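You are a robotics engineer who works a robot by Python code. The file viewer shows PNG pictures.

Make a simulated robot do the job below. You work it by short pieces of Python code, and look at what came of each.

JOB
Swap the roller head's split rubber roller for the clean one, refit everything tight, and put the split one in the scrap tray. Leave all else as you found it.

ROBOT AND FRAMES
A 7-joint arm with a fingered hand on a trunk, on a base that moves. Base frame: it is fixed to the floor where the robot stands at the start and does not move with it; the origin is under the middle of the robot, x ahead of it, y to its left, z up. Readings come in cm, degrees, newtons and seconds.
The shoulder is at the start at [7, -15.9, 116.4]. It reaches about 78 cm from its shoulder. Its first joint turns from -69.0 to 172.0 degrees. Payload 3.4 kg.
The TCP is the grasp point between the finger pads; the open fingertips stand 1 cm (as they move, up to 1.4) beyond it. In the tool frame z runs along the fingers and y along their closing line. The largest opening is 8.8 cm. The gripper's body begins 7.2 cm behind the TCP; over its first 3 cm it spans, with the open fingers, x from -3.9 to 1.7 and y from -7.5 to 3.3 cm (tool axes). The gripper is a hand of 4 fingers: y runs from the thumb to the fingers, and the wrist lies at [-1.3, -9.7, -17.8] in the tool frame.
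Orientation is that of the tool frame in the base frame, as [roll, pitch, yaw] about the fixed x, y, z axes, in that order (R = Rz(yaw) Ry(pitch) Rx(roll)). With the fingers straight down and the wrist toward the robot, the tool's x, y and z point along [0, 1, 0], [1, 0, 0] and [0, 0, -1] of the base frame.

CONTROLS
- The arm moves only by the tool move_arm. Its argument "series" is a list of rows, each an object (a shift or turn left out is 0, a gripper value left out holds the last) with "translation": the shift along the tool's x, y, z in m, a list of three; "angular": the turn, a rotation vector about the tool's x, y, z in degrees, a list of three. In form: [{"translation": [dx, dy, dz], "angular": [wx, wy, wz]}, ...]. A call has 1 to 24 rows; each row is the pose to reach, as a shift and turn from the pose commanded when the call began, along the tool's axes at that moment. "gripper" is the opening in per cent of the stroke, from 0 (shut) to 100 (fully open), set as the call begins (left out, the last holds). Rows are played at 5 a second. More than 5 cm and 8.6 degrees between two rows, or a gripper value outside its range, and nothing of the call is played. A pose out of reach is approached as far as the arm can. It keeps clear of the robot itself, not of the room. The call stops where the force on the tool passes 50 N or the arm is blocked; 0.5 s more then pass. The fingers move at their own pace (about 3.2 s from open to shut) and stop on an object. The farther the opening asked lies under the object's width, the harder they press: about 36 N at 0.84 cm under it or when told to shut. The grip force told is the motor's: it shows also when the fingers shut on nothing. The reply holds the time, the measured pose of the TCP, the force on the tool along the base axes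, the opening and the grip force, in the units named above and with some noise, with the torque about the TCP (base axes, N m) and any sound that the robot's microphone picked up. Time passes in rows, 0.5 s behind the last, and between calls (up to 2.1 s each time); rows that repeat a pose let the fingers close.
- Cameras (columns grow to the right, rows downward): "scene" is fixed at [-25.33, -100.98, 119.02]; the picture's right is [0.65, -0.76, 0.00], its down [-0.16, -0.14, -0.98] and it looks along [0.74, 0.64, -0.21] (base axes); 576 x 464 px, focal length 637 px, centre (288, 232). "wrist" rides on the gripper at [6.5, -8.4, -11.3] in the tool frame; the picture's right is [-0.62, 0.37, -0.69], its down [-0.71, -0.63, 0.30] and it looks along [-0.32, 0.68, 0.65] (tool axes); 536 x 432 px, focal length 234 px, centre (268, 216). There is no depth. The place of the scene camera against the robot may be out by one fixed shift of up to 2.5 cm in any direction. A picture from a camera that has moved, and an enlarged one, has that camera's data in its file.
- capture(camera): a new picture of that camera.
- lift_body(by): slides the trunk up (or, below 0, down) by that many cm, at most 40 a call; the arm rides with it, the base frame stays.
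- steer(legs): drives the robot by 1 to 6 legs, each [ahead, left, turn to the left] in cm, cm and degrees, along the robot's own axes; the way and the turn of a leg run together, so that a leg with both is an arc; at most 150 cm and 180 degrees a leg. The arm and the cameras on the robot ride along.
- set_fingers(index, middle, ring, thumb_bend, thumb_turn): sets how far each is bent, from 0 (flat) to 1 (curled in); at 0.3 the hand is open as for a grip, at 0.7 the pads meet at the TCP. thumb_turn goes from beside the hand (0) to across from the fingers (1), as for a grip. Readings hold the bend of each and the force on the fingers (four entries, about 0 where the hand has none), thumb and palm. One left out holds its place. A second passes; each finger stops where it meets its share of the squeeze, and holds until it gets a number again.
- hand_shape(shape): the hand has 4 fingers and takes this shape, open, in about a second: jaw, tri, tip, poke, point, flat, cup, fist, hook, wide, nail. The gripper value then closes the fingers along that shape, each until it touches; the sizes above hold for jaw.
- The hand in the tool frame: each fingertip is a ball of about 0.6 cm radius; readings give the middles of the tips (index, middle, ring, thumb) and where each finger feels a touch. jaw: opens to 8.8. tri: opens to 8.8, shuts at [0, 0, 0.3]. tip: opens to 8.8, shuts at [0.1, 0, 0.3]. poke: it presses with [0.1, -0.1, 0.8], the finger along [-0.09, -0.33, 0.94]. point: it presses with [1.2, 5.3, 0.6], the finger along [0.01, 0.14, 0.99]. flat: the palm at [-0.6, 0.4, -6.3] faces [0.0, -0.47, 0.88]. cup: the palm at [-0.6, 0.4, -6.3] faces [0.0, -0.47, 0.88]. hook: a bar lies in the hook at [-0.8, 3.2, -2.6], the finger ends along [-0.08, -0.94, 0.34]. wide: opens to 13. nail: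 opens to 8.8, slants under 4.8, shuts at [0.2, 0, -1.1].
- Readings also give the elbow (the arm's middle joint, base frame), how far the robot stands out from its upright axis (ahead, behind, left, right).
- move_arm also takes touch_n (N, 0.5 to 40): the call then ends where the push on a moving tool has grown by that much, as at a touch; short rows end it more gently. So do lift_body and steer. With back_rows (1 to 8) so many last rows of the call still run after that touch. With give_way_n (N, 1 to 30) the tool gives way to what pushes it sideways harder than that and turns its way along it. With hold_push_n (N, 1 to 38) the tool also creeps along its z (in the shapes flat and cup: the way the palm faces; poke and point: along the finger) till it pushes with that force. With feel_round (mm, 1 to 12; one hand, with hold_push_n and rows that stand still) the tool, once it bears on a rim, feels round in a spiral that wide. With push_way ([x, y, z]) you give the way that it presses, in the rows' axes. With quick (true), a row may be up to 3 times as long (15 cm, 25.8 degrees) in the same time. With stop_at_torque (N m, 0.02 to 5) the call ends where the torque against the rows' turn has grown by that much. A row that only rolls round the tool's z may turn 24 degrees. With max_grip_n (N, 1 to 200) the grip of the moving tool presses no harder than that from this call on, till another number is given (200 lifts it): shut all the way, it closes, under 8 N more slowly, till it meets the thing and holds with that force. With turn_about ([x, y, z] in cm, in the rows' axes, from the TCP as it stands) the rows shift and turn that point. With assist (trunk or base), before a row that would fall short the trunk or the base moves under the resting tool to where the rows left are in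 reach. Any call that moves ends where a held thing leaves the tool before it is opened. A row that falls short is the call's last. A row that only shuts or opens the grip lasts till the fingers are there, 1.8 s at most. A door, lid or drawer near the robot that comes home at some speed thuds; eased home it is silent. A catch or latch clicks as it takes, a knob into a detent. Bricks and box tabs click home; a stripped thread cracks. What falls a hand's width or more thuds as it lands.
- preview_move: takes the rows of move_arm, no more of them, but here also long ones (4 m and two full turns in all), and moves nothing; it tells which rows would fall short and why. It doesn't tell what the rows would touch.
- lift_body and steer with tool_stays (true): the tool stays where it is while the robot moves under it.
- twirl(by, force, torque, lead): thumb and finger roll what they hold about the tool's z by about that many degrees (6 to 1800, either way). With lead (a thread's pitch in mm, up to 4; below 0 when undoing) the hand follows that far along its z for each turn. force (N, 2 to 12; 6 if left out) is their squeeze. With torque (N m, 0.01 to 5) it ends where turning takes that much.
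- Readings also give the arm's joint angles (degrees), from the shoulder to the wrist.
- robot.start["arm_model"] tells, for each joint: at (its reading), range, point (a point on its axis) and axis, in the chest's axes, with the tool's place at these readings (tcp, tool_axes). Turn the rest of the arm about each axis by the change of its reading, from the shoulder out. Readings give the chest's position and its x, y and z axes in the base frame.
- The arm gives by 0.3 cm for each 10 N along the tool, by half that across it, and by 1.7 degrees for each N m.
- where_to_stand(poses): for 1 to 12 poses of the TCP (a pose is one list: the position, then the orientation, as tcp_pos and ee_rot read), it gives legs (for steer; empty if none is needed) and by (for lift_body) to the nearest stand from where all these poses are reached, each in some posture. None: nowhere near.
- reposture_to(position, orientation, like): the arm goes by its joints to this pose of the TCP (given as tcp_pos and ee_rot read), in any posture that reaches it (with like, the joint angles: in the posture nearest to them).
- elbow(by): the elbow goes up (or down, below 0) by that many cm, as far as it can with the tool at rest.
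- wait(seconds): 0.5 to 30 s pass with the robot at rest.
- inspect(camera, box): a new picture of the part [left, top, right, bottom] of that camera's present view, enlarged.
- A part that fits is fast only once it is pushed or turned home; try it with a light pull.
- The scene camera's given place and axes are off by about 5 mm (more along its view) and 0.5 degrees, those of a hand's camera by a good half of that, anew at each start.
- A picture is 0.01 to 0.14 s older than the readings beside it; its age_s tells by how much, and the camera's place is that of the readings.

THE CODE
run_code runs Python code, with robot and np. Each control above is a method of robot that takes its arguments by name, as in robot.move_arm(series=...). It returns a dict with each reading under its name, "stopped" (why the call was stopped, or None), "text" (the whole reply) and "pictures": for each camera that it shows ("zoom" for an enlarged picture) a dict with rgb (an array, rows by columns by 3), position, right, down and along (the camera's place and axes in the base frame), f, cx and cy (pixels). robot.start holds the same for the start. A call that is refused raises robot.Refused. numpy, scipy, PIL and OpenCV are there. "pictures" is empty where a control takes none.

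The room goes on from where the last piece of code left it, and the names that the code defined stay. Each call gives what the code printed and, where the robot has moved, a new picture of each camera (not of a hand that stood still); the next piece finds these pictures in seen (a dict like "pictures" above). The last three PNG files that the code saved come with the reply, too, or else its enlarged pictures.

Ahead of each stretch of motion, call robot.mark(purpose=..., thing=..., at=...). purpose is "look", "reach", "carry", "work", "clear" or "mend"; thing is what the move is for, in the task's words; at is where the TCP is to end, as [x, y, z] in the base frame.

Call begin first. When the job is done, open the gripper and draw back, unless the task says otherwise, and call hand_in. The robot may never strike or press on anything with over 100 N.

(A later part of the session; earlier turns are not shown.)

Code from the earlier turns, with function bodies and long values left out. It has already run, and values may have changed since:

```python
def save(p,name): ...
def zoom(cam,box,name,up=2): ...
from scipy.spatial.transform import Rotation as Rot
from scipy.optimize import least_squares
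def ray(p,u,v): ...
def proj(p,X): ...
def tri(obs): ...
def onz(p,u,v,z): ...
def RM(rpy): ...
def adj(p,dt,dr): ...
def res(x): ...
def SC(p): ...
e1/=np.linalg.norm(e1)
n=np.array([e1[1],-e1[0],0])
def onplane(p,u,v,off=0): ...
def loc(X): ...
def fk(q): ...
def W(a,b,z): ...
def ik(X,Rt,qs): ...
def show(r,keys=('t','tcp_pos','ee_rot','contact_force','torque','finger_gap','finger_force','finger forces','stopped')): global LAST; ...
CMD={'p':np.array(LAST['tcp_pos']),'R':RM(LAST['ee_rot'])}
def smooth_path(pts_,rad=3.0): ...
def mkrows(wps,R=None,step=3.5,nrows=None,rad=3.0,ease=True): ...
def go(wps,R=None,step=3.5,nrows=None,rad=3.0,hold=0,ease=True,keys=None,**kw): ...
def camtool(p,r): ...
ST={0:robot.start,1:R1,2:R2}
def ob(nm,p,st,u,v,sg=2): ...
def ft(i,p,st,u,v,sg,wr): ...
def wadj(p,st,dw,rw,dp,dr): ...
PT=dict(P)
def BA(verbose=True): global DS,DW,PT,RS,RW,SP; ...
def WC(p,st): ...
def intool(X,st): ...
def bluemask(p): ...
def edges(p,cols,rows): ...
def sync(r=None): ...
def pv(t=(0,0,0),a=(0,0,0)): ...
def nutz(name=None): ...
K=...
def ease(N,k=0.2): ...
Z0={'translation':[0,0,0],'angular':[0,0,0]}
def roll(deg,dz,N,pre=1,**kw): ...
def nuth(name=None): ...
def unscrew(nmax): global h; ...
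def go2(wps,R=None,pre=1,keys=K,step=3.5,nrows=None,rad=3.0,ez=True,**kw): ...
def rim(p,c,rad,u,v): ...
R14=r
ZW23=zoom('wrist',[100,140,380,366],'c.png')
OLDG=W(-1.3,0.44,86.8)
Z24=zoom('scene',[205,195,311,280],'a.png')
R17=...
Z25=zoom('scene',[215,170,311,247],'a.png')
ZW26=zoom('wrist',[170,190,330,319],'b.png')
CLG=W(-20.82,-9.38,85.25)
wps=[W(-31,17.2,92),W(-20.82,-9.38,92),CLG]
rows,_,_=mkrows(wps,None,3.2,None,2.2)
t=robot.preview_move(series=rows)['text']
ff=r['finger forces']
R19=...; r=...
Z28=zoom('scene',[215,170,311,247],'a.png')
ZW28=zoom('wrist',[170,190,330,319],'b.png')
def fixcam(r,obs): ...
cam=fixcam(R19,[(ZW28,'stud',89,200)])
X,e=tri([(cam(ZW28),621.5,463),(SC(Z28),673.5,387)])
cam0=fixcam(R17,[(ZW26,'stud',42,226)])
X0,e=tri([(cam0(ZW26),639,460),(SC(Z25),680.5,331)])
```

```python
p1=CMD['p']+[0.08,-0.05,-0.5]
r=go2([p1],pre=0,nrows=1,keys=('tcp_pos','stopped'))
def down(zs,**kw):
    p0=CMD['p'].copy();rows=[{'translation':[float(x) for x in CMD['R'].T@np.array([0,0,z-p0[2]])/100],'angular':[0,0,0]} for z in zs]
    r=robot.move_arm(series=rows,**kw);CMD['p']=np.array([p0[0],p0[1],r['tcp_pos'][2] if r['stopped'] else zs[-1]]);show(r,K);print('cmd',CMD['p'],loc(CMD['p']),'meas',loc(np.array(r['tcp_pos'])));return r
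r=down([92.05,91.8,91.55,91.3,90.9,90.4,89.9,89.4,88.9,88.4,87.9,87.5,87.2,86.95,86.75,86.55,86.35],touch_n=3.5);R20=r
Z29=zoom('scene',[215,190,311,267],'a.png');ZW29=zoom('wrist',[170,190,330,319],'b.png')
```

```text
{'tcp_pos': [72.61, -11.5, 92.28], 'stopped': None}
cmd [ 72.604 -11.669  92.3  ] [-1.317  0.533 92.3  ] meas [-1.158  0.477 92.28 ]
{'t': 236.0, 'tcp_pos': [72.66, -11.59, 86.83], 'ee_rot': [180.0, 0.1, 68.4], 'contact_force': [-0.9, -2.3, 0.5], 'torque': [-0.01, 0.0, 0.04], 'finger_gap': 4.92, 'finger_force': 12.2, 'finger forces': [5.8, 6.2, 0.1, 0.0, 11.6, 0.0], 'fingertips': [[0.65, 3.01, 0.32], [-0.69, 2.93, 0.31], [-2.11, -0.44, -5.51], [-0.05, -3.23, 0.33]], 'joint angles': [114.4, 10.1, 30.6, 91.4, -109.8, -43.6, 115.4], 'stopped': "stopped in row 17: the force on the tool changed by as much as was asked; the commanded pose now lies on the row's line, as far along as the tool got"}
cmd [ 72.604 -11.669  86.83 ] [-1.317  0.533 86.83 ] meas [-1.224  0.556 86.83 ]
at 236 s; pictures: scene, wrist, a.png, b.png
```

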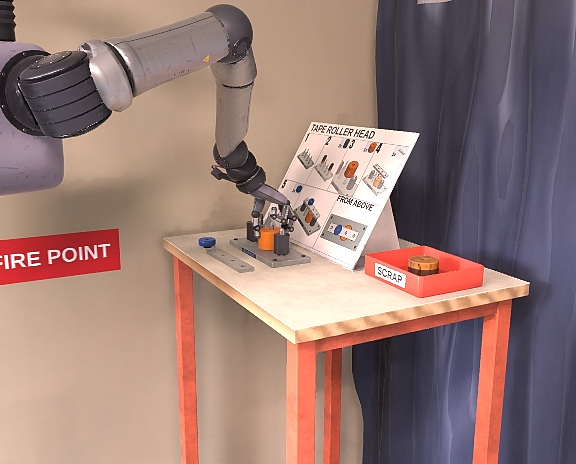

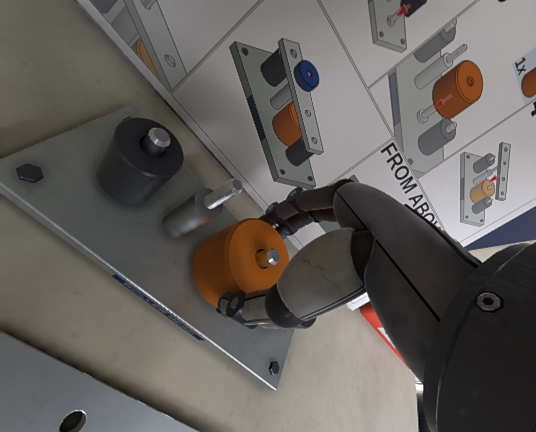

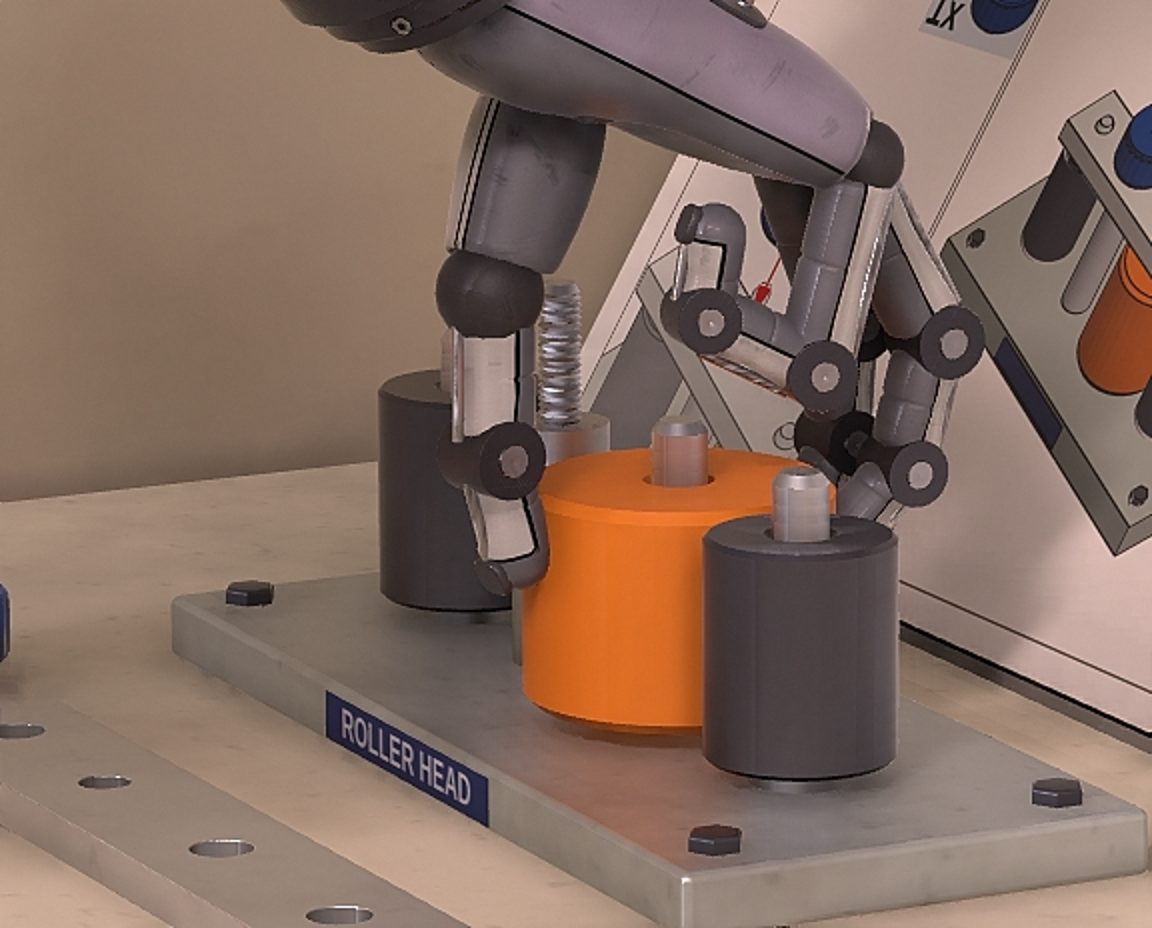

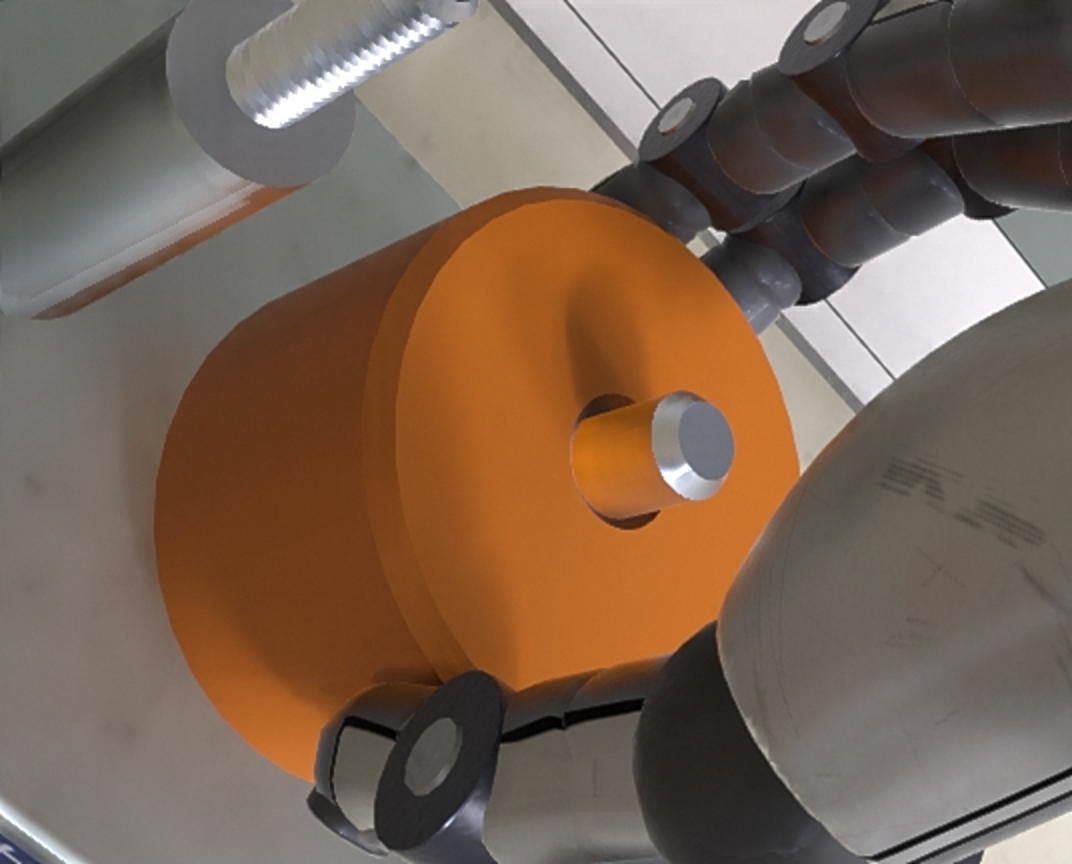

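```python
cam=fixcam(R14,[(ZW23,'pinM',955,15)])
hL,e=tri([(cam(ZW23),292,181),(SC(Z24),121.5,607)]);print(loc(hL),e)
hS,e=tri([(cam(ZW23),480,360),(SC(Z24),203,653.5)]);print(loc(hS),e)
for u,v in[(121.5,607),(203,653.5),(309,714),(416,774),(379,810),(379,852)]: print(loc(onz(SC(Z24),u,v,hS[2])))
for u,v in[(120,158),(271,43),(845,798)]: print(loc(onz(cam(ZW23),u,v,hS[2])))
print(loc(np.array(R14['tcp_pos'])))
```

```text
fix [ 0.084  0.134 -0.063 -0.025  0.049  0.071] res [-2.404 -2.043]
[ 4.786 -9.95  82.912] [0.01, 0.01]
[ 0.79  -9.831 82.907] [0.0, 0.0]
[ 4.823 -9.928 82.907]
[ 0.793 -9.827 82.907]
[-4.158 -9.705 82.907]
[-8.785 -9.56  82.907]
[-10.606 -11.084  82.907]
[-12.993 -12.123  82.907]
[  6.387 -11.594  82.907]
[ 6.498 -8.435 82.907]
[-10.545 -11.024  82.907]
[-1.755 -9.844 83.1  ]
at 236 s; pictures: none, as the robot has not moved
```

```python
robot.mark(purpose='clear',thing='clean rubber roller',at=list(W(-1.3,0.5,91)))
r=robot.move_arm(series=[Z0],gripper=78)
r=go2([W(-1.3,0.5,90.3)],pre=0,nrows=3,ez=False,keys=('tcp_pos','stopped'))
RB=RM([180,0,70.55])
robot.mark(purpose='reach',thing='top bar on the table',at=list(W(-2,-9.75,83.0)))
r=go2([W(-1.3,0.3,92),W(-2.15,-9.68,91.5),W(-2.15,-9.68,83.5)],RB,pre=0,step=2.4,rad=1.8,gripper=48);R21=r
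Z30=zoom('scene',[185,210,281,287],'a.png');ZW30=zoom('wrist',[100,140,380,366],'b.png')
```

```text
{'tcp_pos': [72.56, -11.38, 90.23], 'stopped': None}
cmd [ 72.58  -11.641  90.3  ] [-1.3  0.5 90.3] meas [-1.064  0.386 90.23 ]
{'t': 241.2, 'tcp_pos': [62.7, -8.5, 83.48], 'ee_rot': [180.0, -0.1, 70.3], 'contact_force': [-0.4, 0.8, -0.5], 'torque': [-0.03, 0.01, 0.03], 'finger_gap': 4.21, 'finger_force': 0.0, 'finger forces': [0.0, 0.0, 0.1, 0.1, 0.1, 0.0], 'fingertips': [[0.69, 2.74, 0.31], [-0.7, 2.65, 0.3], [-2.1, -0.55, -4.65], [0.0, -2.94, 0.2]], 'joint angles': [114.7, 6.6, 30.7, 110.9, -125.1, -52.1, 140.3], 'stopped': None}
cmd [62.789 -8.727 83.5  ] [-2.15 -9.68 83.5 ] meas [-1.971 -9.845 83.48 ]
at 241 s; pictures: scene, wrist, a.png, b.png
```

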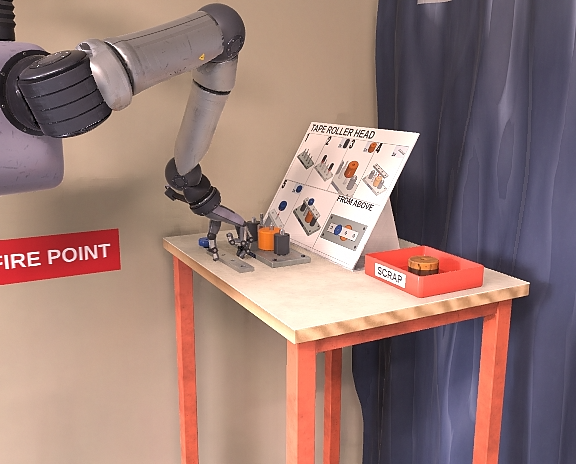

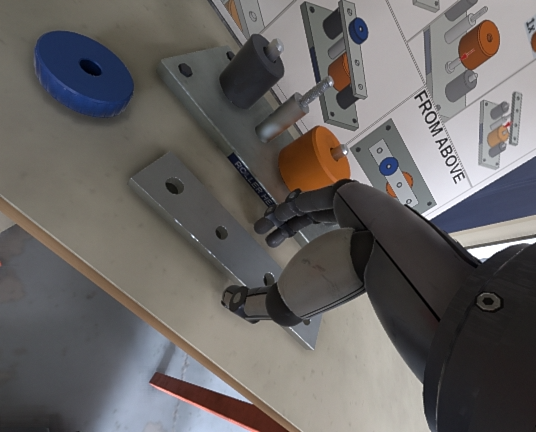

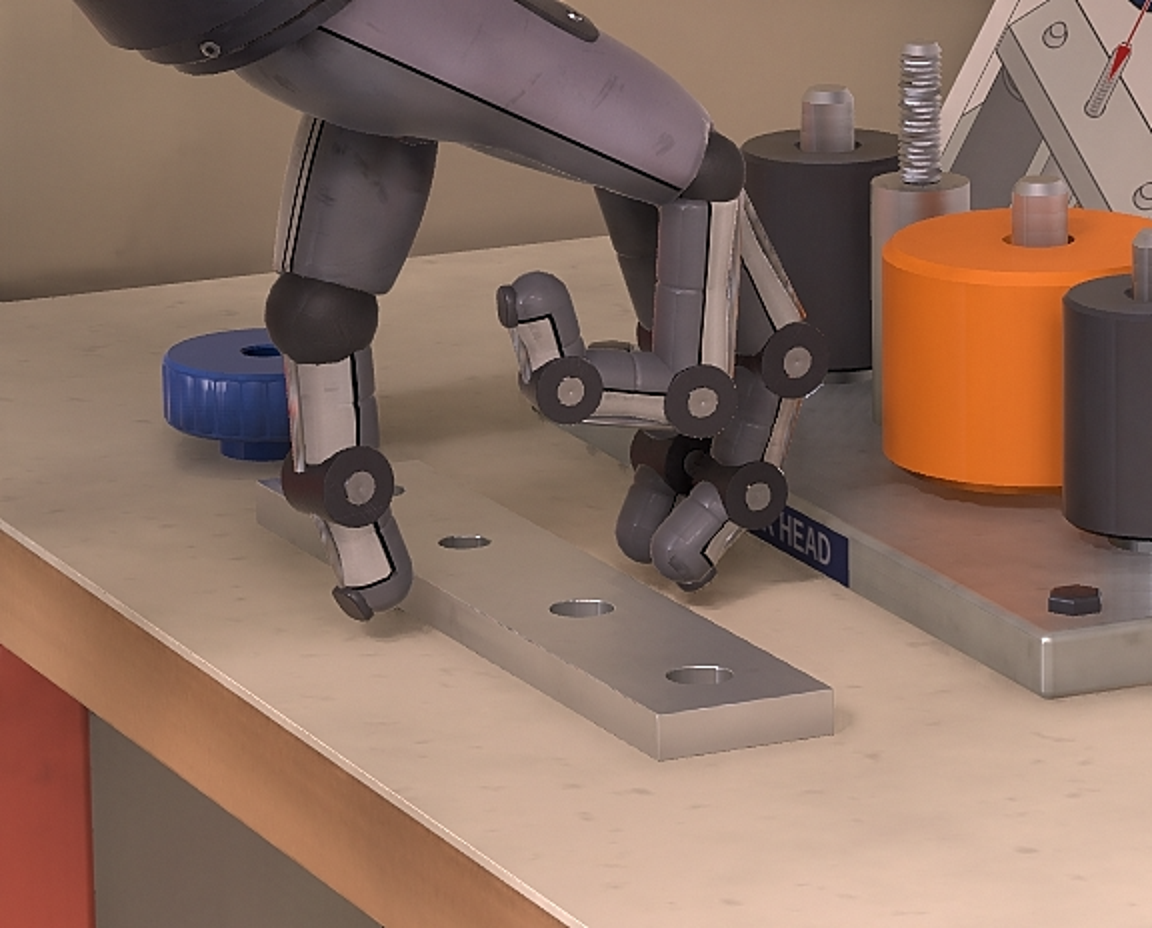

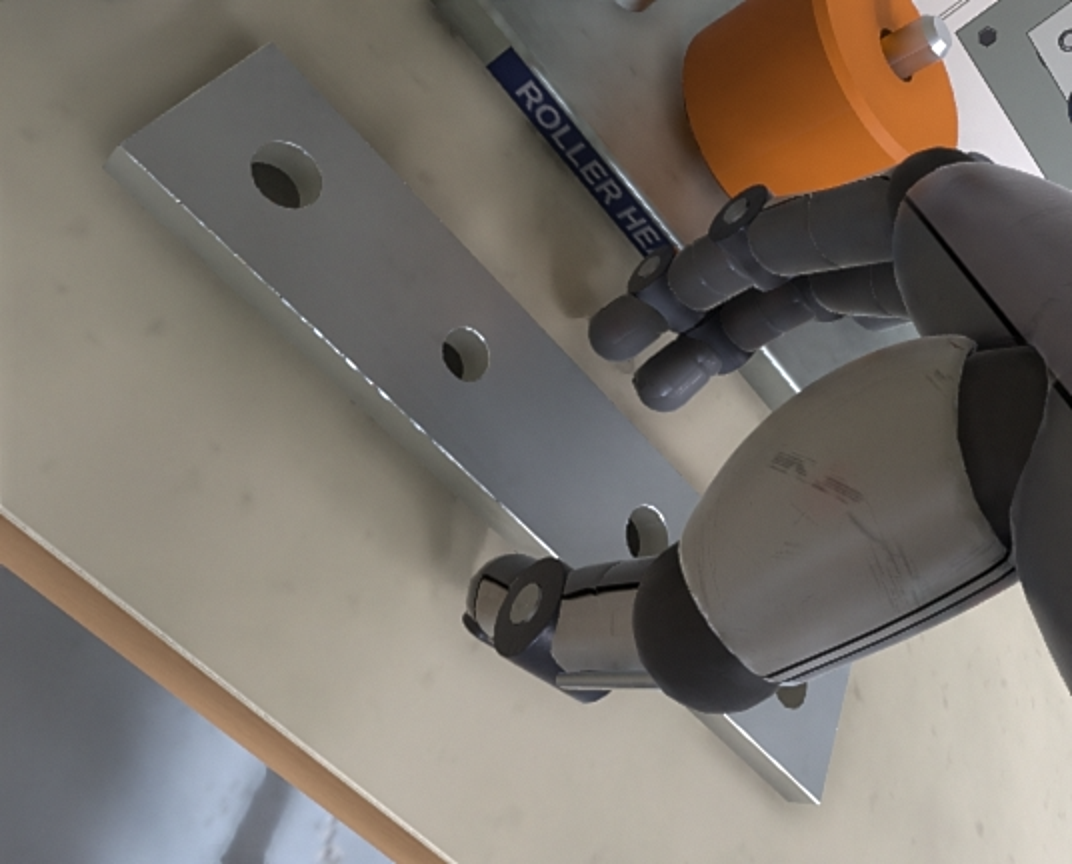

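```python
rw={'translation':[0,0,0.004],'angular':[0,0,0]}
r=show(robot.move_arm(series=[{'translation':[0,0,0.002],'angular':[0,0,0]}]*5,hold_push_n=3),K+('touch',))
r=show(robot.move_arm(series=[Z0],gripper=0,max_grip_n=14,hold_push_n=3),None);R22=r
Z31=zoom('scene',[185,210,281,287],'a.png');ZW31=zoom('wrist',[100,140,380,366],'b.png')
```

```text
{'t': 242.5, 'tcp_pos': [62.71, -8.51, 82.99], 'ee_rot': [179.8, -0.2, 70.3], 'contact_force': [-0.1, -0.6, 4.7], 'torque': [-0.03, 0.01, 0.0], 'finger_gap': 4.21, 'finger_force': 0.1, 'finger forces': [0.9, 1.8, 0.0, 0.0, 2.3, 0.0], 'fingertips': [[0.69, 2.74, 0.31], [-0.7, 2.65, 0.3], [-2.1, -0.55, -4.65], [0.0, -2.94, 0.2]], 'joint angles': [113.6, 6.3, 30.4, 110.0, -125.9, -52.1, 140.7], 'stopped': None, 'touch': [[1.1, 2.82, 1.02], [-1.04, 2.55, 0.98], None, [0.38, -3.1, 0.97]]}
t: 244.4
tcp_pos: [62.76, -8.59, 82.99]
ee_rot: [179.9, -0.1, 70.3]
contact_force: [-0.3, -0.4, 0.9]
torque: [-0.02, 0.01, -0.01]
finger_gap: 2.64
finger_force: 13.9
shape: tri
bend: [0.59, 0.59, 0.99, 0.56, 1.0]
finger forces: [7.1, 6.3, 0.0, 0.0, 14.5, 0.0]
fingertips: [[0.78, 1.8, 0.29], [-0.7, 1.78, 0.31], [-2.04, -0.64, -5.14], [0.02, -2.08, 0.15]]
touch: [[0.87, 1.46, 0.22], [-0.7, 1.42, 0.39], -, [0.06, -1.88, 0.26]]
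joint angles: [113.8, 6.3, 30.5, 110.2, -125.7, -52.0, 140.6]
elbow: [48.48, -21.38, 125.53]
joints allow a turn about the tool's z of: [140.0, -210.0]
trunk travel left (down, up): [-78.7, 5.3]
robot x, y, heading: [15.34, -3.94, -0.0]
stands out: [52.5, 25.8, 25.2, 25.2]
chest position: [15.0, -4.06, 116.52]
chest axes: [[1.0, -0.0004, -0.0005], [0.0004, 1.0, 0.0007], [0.0005, -0.0007, 1.0]]
at 244 s; pictures: scene, wrist, a.png, b.png
```

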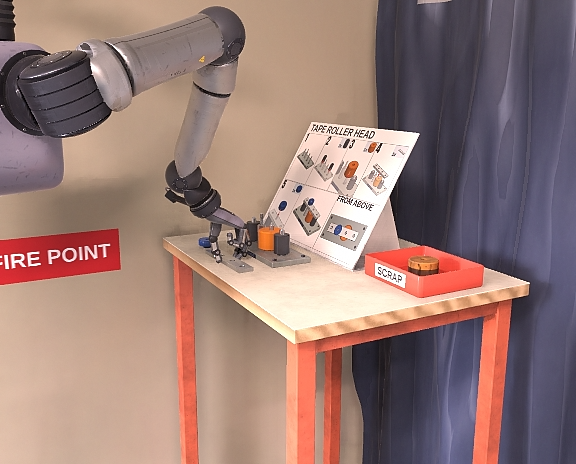

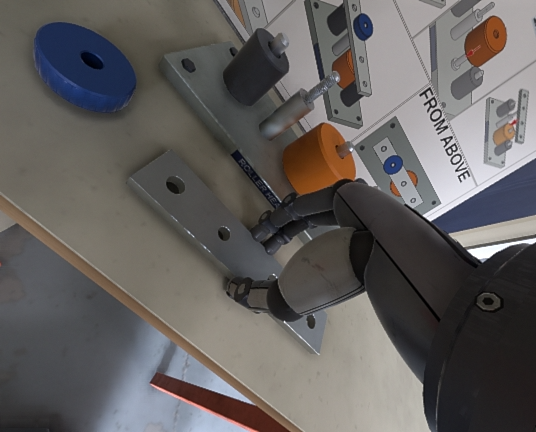

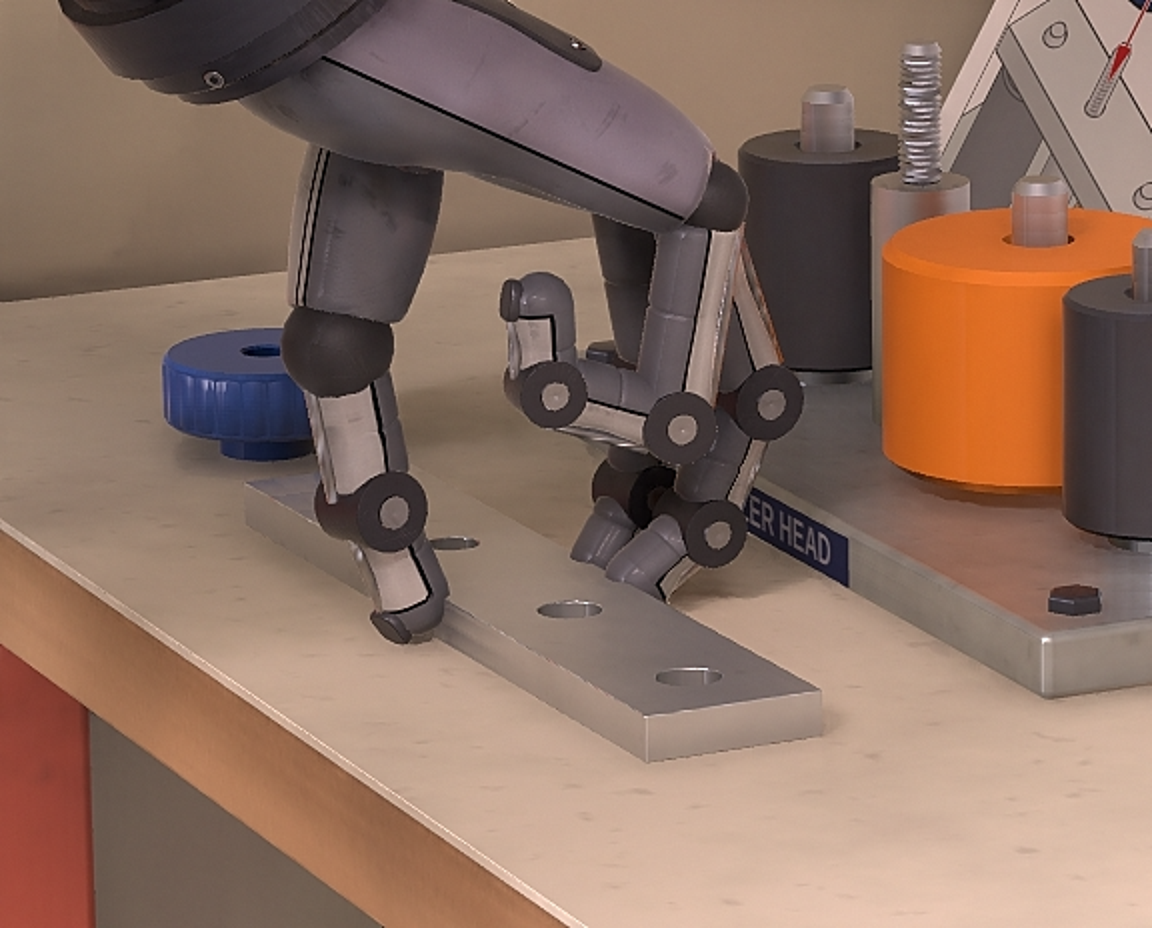

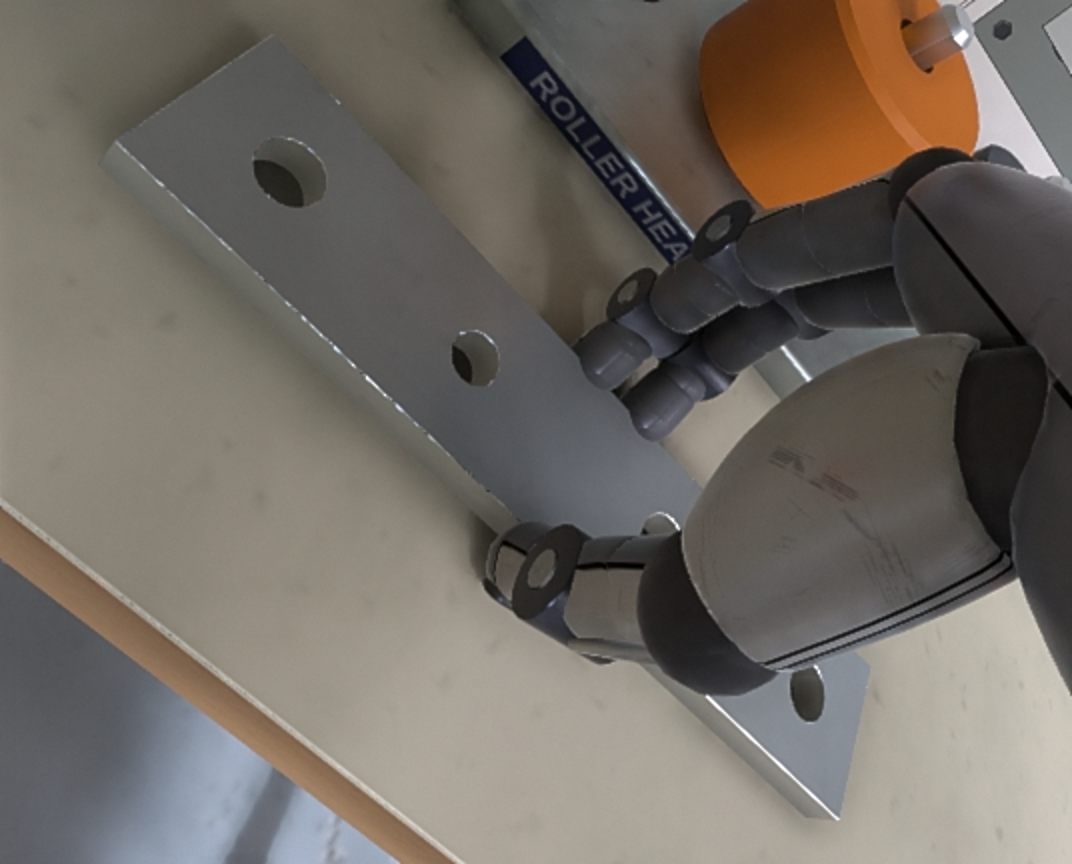

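```python
CMD['p']=W(-2.15,-9.68,82.98)
robot.mark(purpose='carry',thing='top bar: back onto the pins and stud',at=list(W(0.86,0.58,88.7)))
r=go2([W(-2.15,-9.68,85.2)],pre=0,nrows=4,keys=K+('touch',));R23=r
Z32=zoom('scene',[185,210,281,287],'a.png');ZW32=zoom('wrist',[100,140,380,366],'b.png')
```

```text
{'t': 245.8, 'tcp_pos': [62.72, -8.48, 85.1], 'ee_rot': [179.9, -0.1, 70.3], 'contact_force': [0.1, -0.6, -0.8], 'torque': [-0.01, -0.02, -0.01], 'finger_gap': 2.63, 'finger_force': 13.8, 'finger forces': [7.0, 6.2, 0.0, 0.0, 13.3, 0.0], 'fingertips': [[0.78, 1.8, 0.29], [-0.7, 1.78, 0.31], [-2.07, -0.36, -5.54], [0.02, -2.08, 0.15]], 'joint angles': [117.6, 7.2, 31.3, 112.4, -122.9, -51.8, 138.6], 'stopped': None, 'touch': [[0.82, 1.36, 0.31], [-0.71, 1.45, 0.31], None, [-0.01, -1.7, 0.22]]}
cmd [62.789 -8.727 85.2  ] [-2.15 -9.68 85.2 ] meas [-1.945 -9.834 85.1  ]
at 246 s; pictures: scene, wrist, a.png, b.png
```

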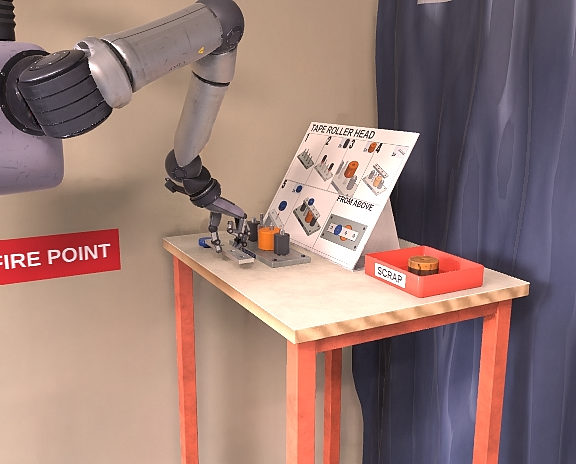

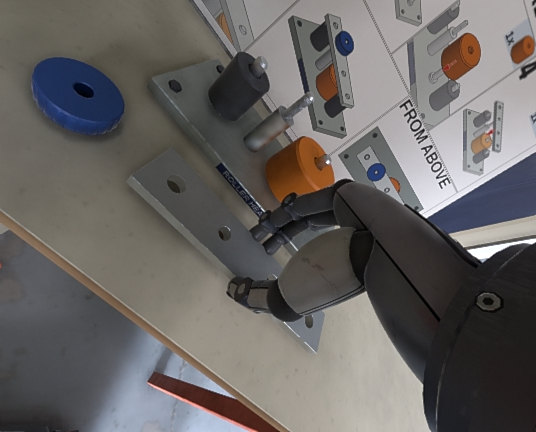

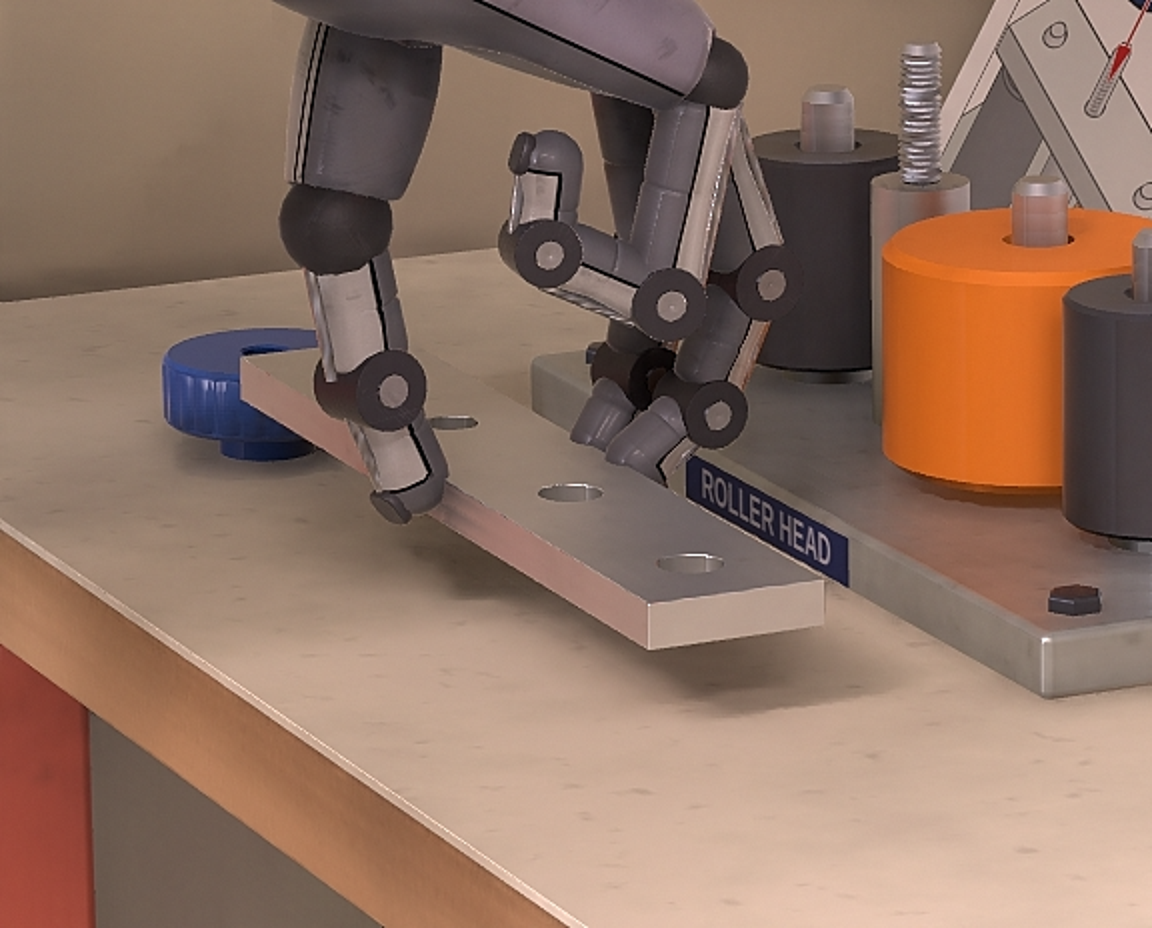

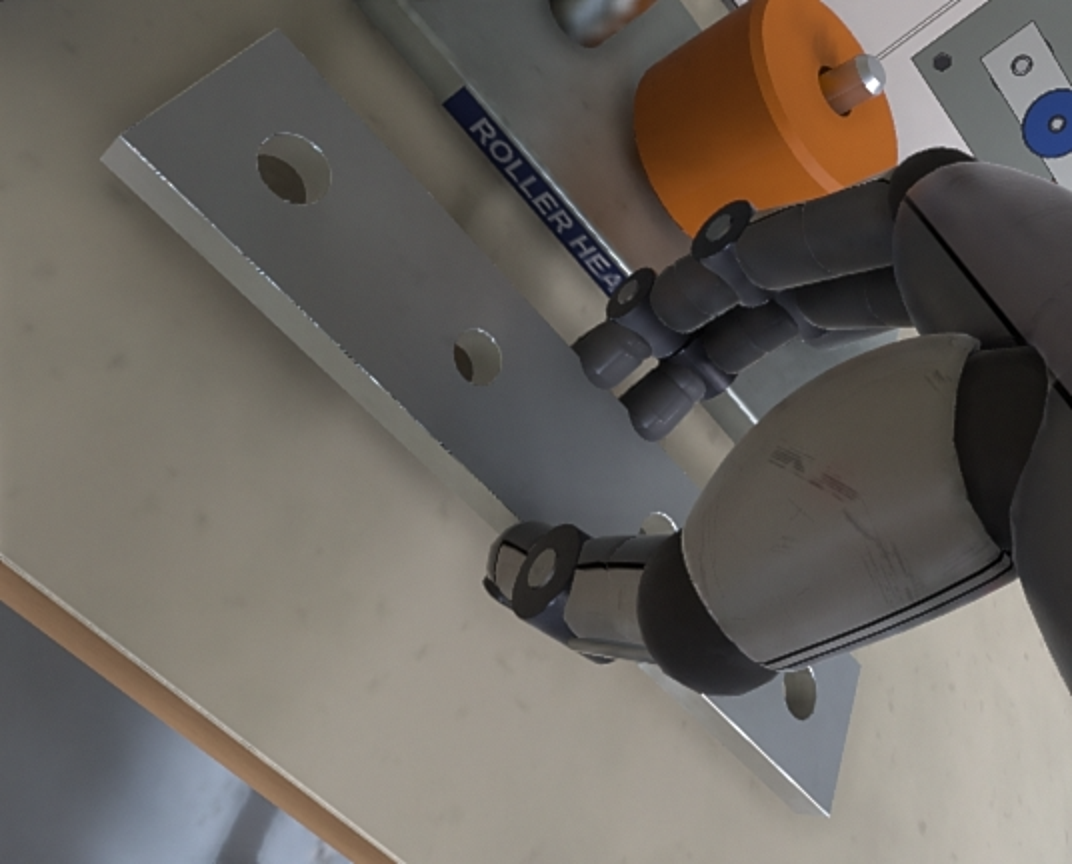

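```python
aL,aS,aM,aR=[loc(PT[k])[0] for k in('pinL','stud','pinM','pinR')];ac=(aL+aR)/2;bc=0.412
BM=dict(L=[aL-ac,0,0],S=[aS-ac,0,0],M=[aM-ac,0,0],R=[aR-ac,0,0],FL=[8.47,1.565,0],BL=[8.47,-1.565,0],FR=[-8.47,1.565,0],BR=[-8.47,-1.565,0])
RH=np.array([e1,-n,[0,0,1]]).T
def fitbar(obs,z0):
    def f(x):
        R=RH@Rot.from_rotvec(np.radians(x[3:])).as_matrix();c=W(*x[:3])
        return np.concatenate([proj(p,c+R@BM[k])-[u,v] for p,k,u,v in obs])
    s=least_squares(f,[0,0,z0,0,0,0]);print('bar',s.x,'\nres',s.fun.round(1))
    return W(*s.x[:3]),RH@Rot.from_rotvec(np.radians(s.x[3:])).as_matrix()
cam=fixcam(R23,[(ZW32,'pinM',878,73)]);w=cam(ZW32);sc=SC(Z32)
cb,Rb=fitbar([(w,'L',294,168),(w,'S',478,356),(w,'FL',120,135),(w,'BL',279,29),(w,'FR',830,816),(w,'R',800,692),
  (sc,'M',570,492),(sc,'R',690,563),(sc,'FR',649,603),(sc,'BR',823,579),(sc,'FL',242,357)],85)
def barto(cb,Rb,z):
    Q=RH@Rb.T;return W(ac,bc,z)+Q@(CMD['p']-cb),Q@CMD['R']
pt,Rt=barto(cb,Rb,91.9);print(loc(pt),Rot.from_matrix(Rt).as_euler('xyz',degrees=True))
```

```text
fix [ 0.08   0.1    0.003 -0.017  0.012  0.055] res [-1.162 -2.282]
bar [-1.904 -9.934 84.971  0.397 -1.472  2.141] 
res [ 3.   2.   0.3  0.5  3.6  0.2 -0.7  0.7 -1.2 -3.5 -0.  -4.6 -2.3  1.  -1.5  0.3 -1.8 -1.  -2.5 -0.9 -2.7  1.2]
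[ 0.624  0.655 92.137] [179.624   1.478  68.404]
at 246 s; pictures: none, as the robot has not moved
```

```python
Rt=RM([179.7,1.3,68.45])
r=go2([W(-2.15,-9.68,93.2),W(0.72,0.6,93.4),W(0.72,0.6,92.15)],Rt,pre=0,step=1.9,rad=1.8,keys=K+('touch',));R24=r
Z33=zoom('scene',[215,170,311,247],'a.png');ZW33=zoom('wrist',[100,140,380,366],'b.png');ZW34=zoom('wrist',[20,170,300,396],'c.png')
```

```text
{'t': 248.8, 'tcp_pos': [73.35, -9.55, 92.23], 'ee_rot': [179.7, 1.0, 68.3], 'contact_force': [0.8, -0.4, -0.7], 'torque': [0.0, 0.01, 0.0], 'finger_gap': 2.53, 'finger_force': 13.7, 'finger forces': [6.9, 6.3, 0.1, 0.0, 13.3, 0.0], 'fingertips': [[0.78, 1.8, 0.29], [-0.7, 1.78, 0.31], [-2.07, -0.36, -5.54], [0.11, -2.17, 0.27]], 'joint angles': [120.2, 8.4, 33.4, 90.4, -99.7, -46.7, 106.8], 'stopped': None, 'touch': [[0.73, 1.43, 0.3], [-0.67, 1.42, 0.28], None, [0.11, -1.75, 0.32]]}
cmd [73.408 -9.796 92.15 ] [ 0.72  0.6  92.15] meas [ 0.928  0.456 92.23 ]
at 249 s; pictures: scene, wrist, a.png, b.png, c.png
```

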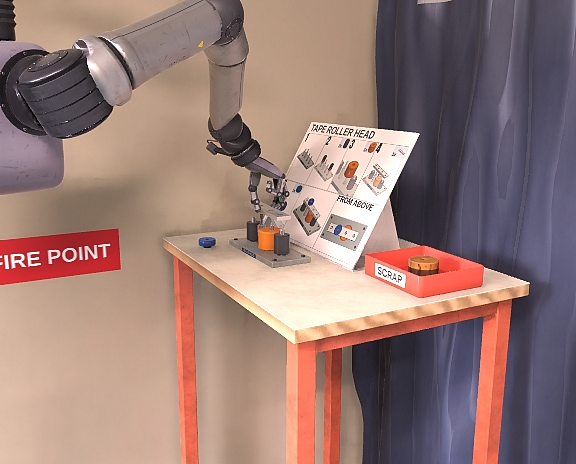

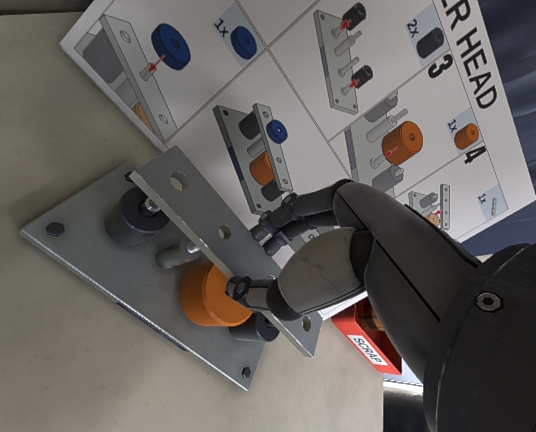

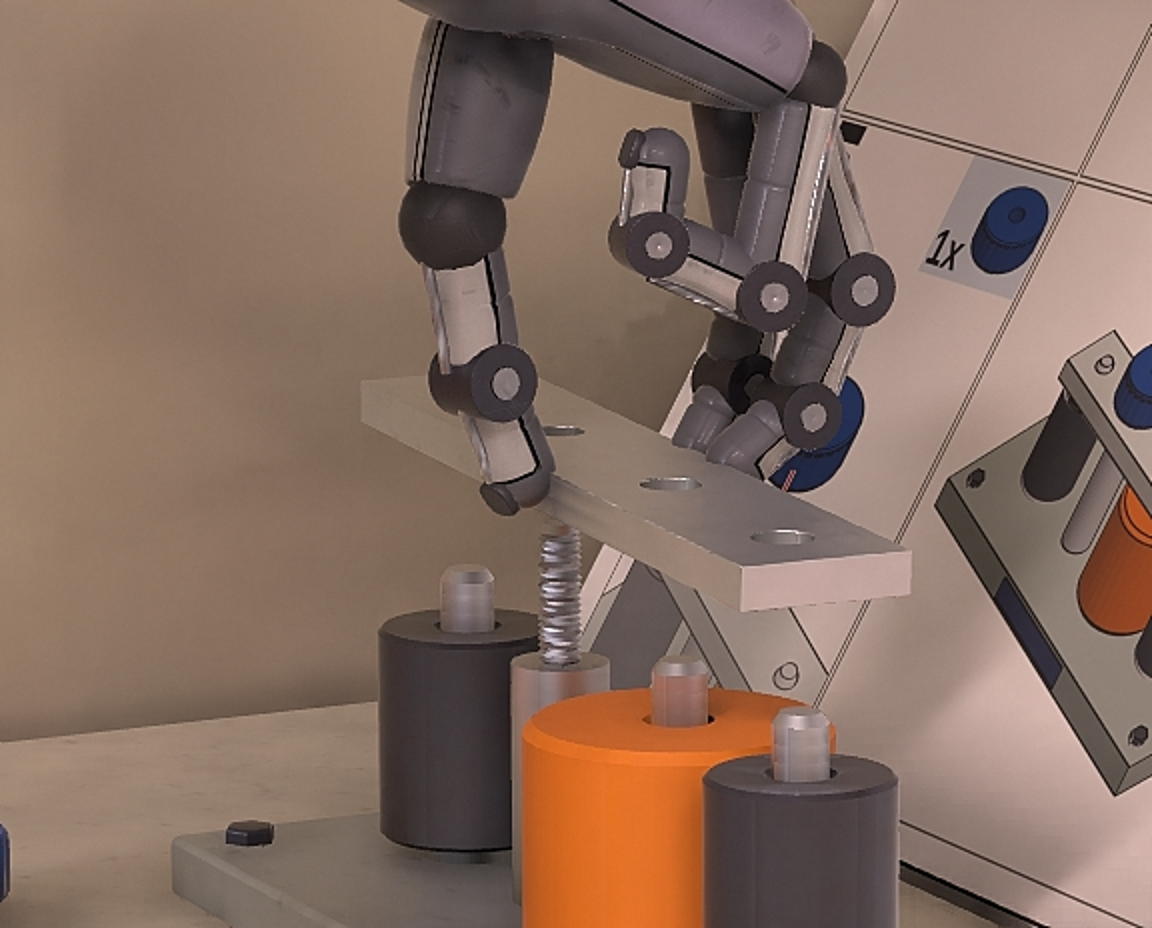

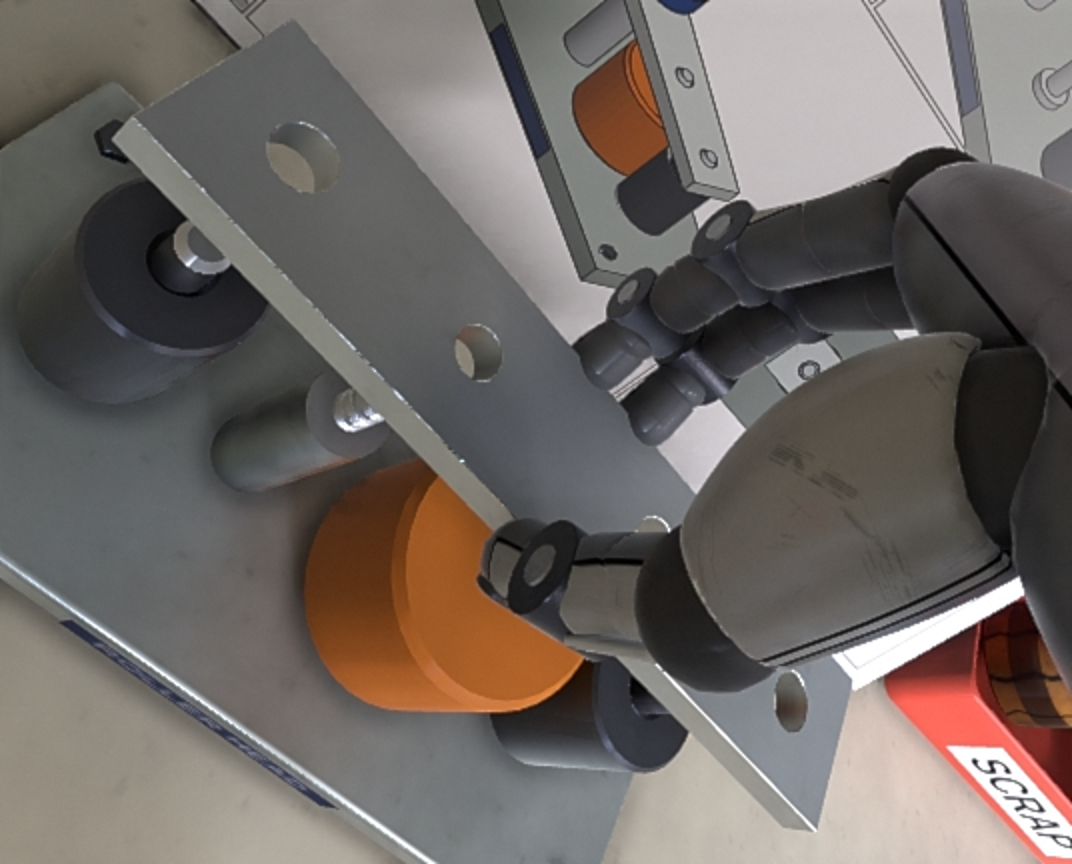

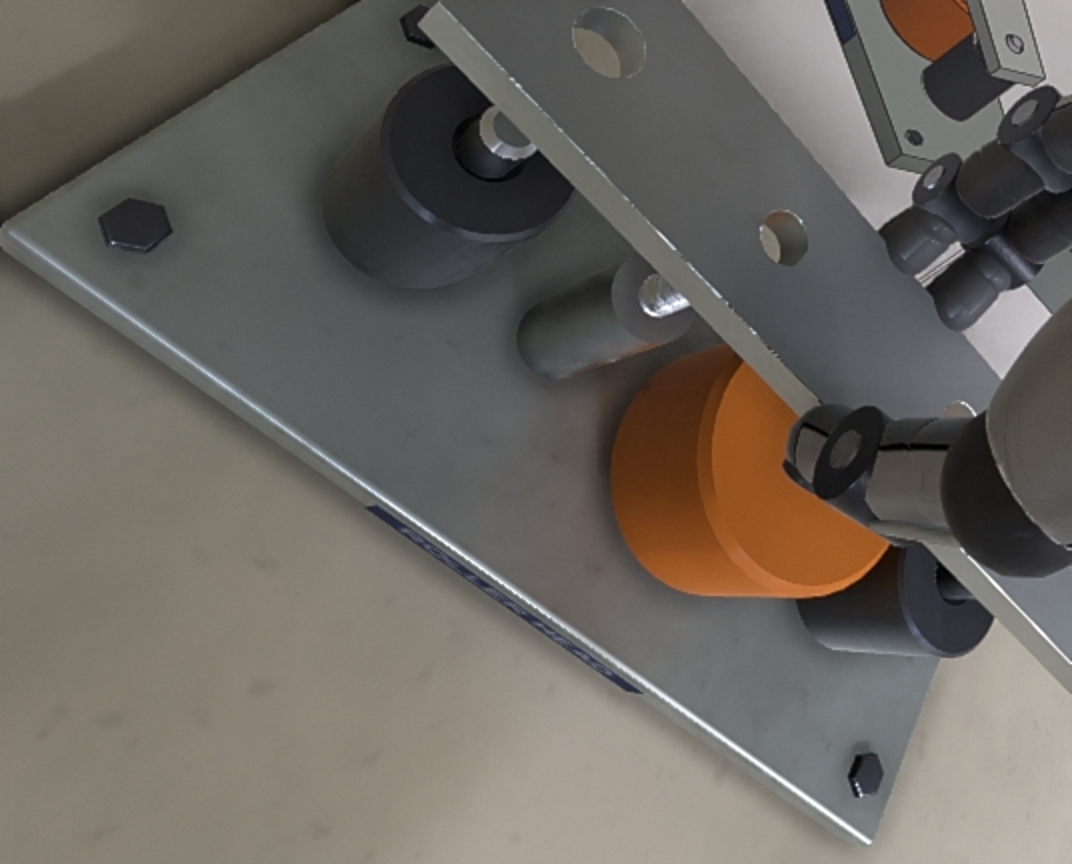

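```python
cam=fixcam(R24,[(ZW34,'boltFL',137,223),(ZW34,'boltFR',869,774),(ZW33,'pinL',206,241)]);w=cam(ZW33);sc=SC(Z33)
cb,Rb=fitbar([(w,'L',303,157),(w,'S',479,353),(w,'FL',132,117),(w,'BL',294,20),(w,'FR',816,830),(w,'R',790.5,700.5),(w,'BR',852,683),
  (sc,'M',670.5,483),(sc,'R',782,537),(sc,'FR',742,567),(sc,'BR',911,548),(sc,'FL',361,381),(sc,'S',560,431)],92)
pt,Rt=barto(cb,Rb,91.5);print(loc(pt),Rot.from_matrix(Rt).as_euler('xyz',degrees=True))
```

```text
fix [ 0.06   0.07  -0.013  0.062 -0.034  0.026] res [-1.456 -0.52  -0.669 -1.649  1.112  0.462]
bar [ 0.871  0.333 92.019 -0.823 -1.305 -1.91 ] 
res [ 1.5  1.7  0.   0.1  0.  -0.4 -1.9 -1.7  0.2 -0.1  1.2  0.9  1.8 -2.4 -0.2  0.9  0.8  0.6 -0.4  0.2 -2.3  0.9  1.  -0.1 -0.3  0.1]
[ 0.735  0.686 91.63 ] [-179.459    2.594   70.389]
at 249 s; pictures: none, as the robot has not moved
```

```python
def poses(ps,**kw):
    p0,Ra=CMD['p'].copy(),CMD['R'].copy()
    rows=[{'translation':[float(x) for x in Ra.T@(p-p0)/100],'angular':[float(x) for x in np.degrees(Rot.from_matrix(Ra.T@R).as_rotvec())]} for p,R in ps]
    r=robot.move_arm(series=rows,**kw);CMD['p']=ps[-1][0].copy();CMD['R']=ps[-1][1]
    if r['stopped']: CMD['p'][2]=r['tcp_pos'][2]
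    show(r,K+('touch',));print('cmd',loc(CMD['p']),'meas',loc(np.array(r['tcp_pos'])));return r
ps=[barto(cb,Rb,z) for z in(91.75,91.45,91.15,90.8,90.4,90.0)]
r=poses(ps,touch_n=2.5);R25=r
Z34=zoom('scene',[215,170,311,247],'a.png');ZW35=zoom('wrist',[100,140,380,366],'b.png');ZW36=zoom('wrist',[20,170,300,396],'c.png')
```

```text
{'t': 250.5, 'tcp_pos': [73.62, -9.69, 90.05], 'ee_rot': [-179.5, 2.3, 70.0], 'contact_force': [-0.4, -0.6, -0.2], 'torque': [-0.04, -0.01, -0.03], 'finger_gap': 2.54, 'finger_force': 14.1, 'finger forces': [6.6, 7.1, 0.1, 0.0, 13.8, 0.1], 'fingertips': [[0.78, 1.8, 0.29], [-0.7, 1.78, 0.31], [-2.07, -0.36, -5.54], [0.02, -2.11, 0.22]], 'joint angles': [117.4, 7.2, 32.5, 88.1, -100.0, -45.4, 105.3], 'stopped': None, 'touch': [[0.72, 1.34, 0.37], [-0.67, 1.45, 0.33], None, [-0.01, -1.78, 0.17]]}
cmd [ 0.735  0.686 90.13 ] meas [ 0.895  0.759 90.05 ]
at 251 s; pictures: scene, wrist, a.png, b.png, c.png
```

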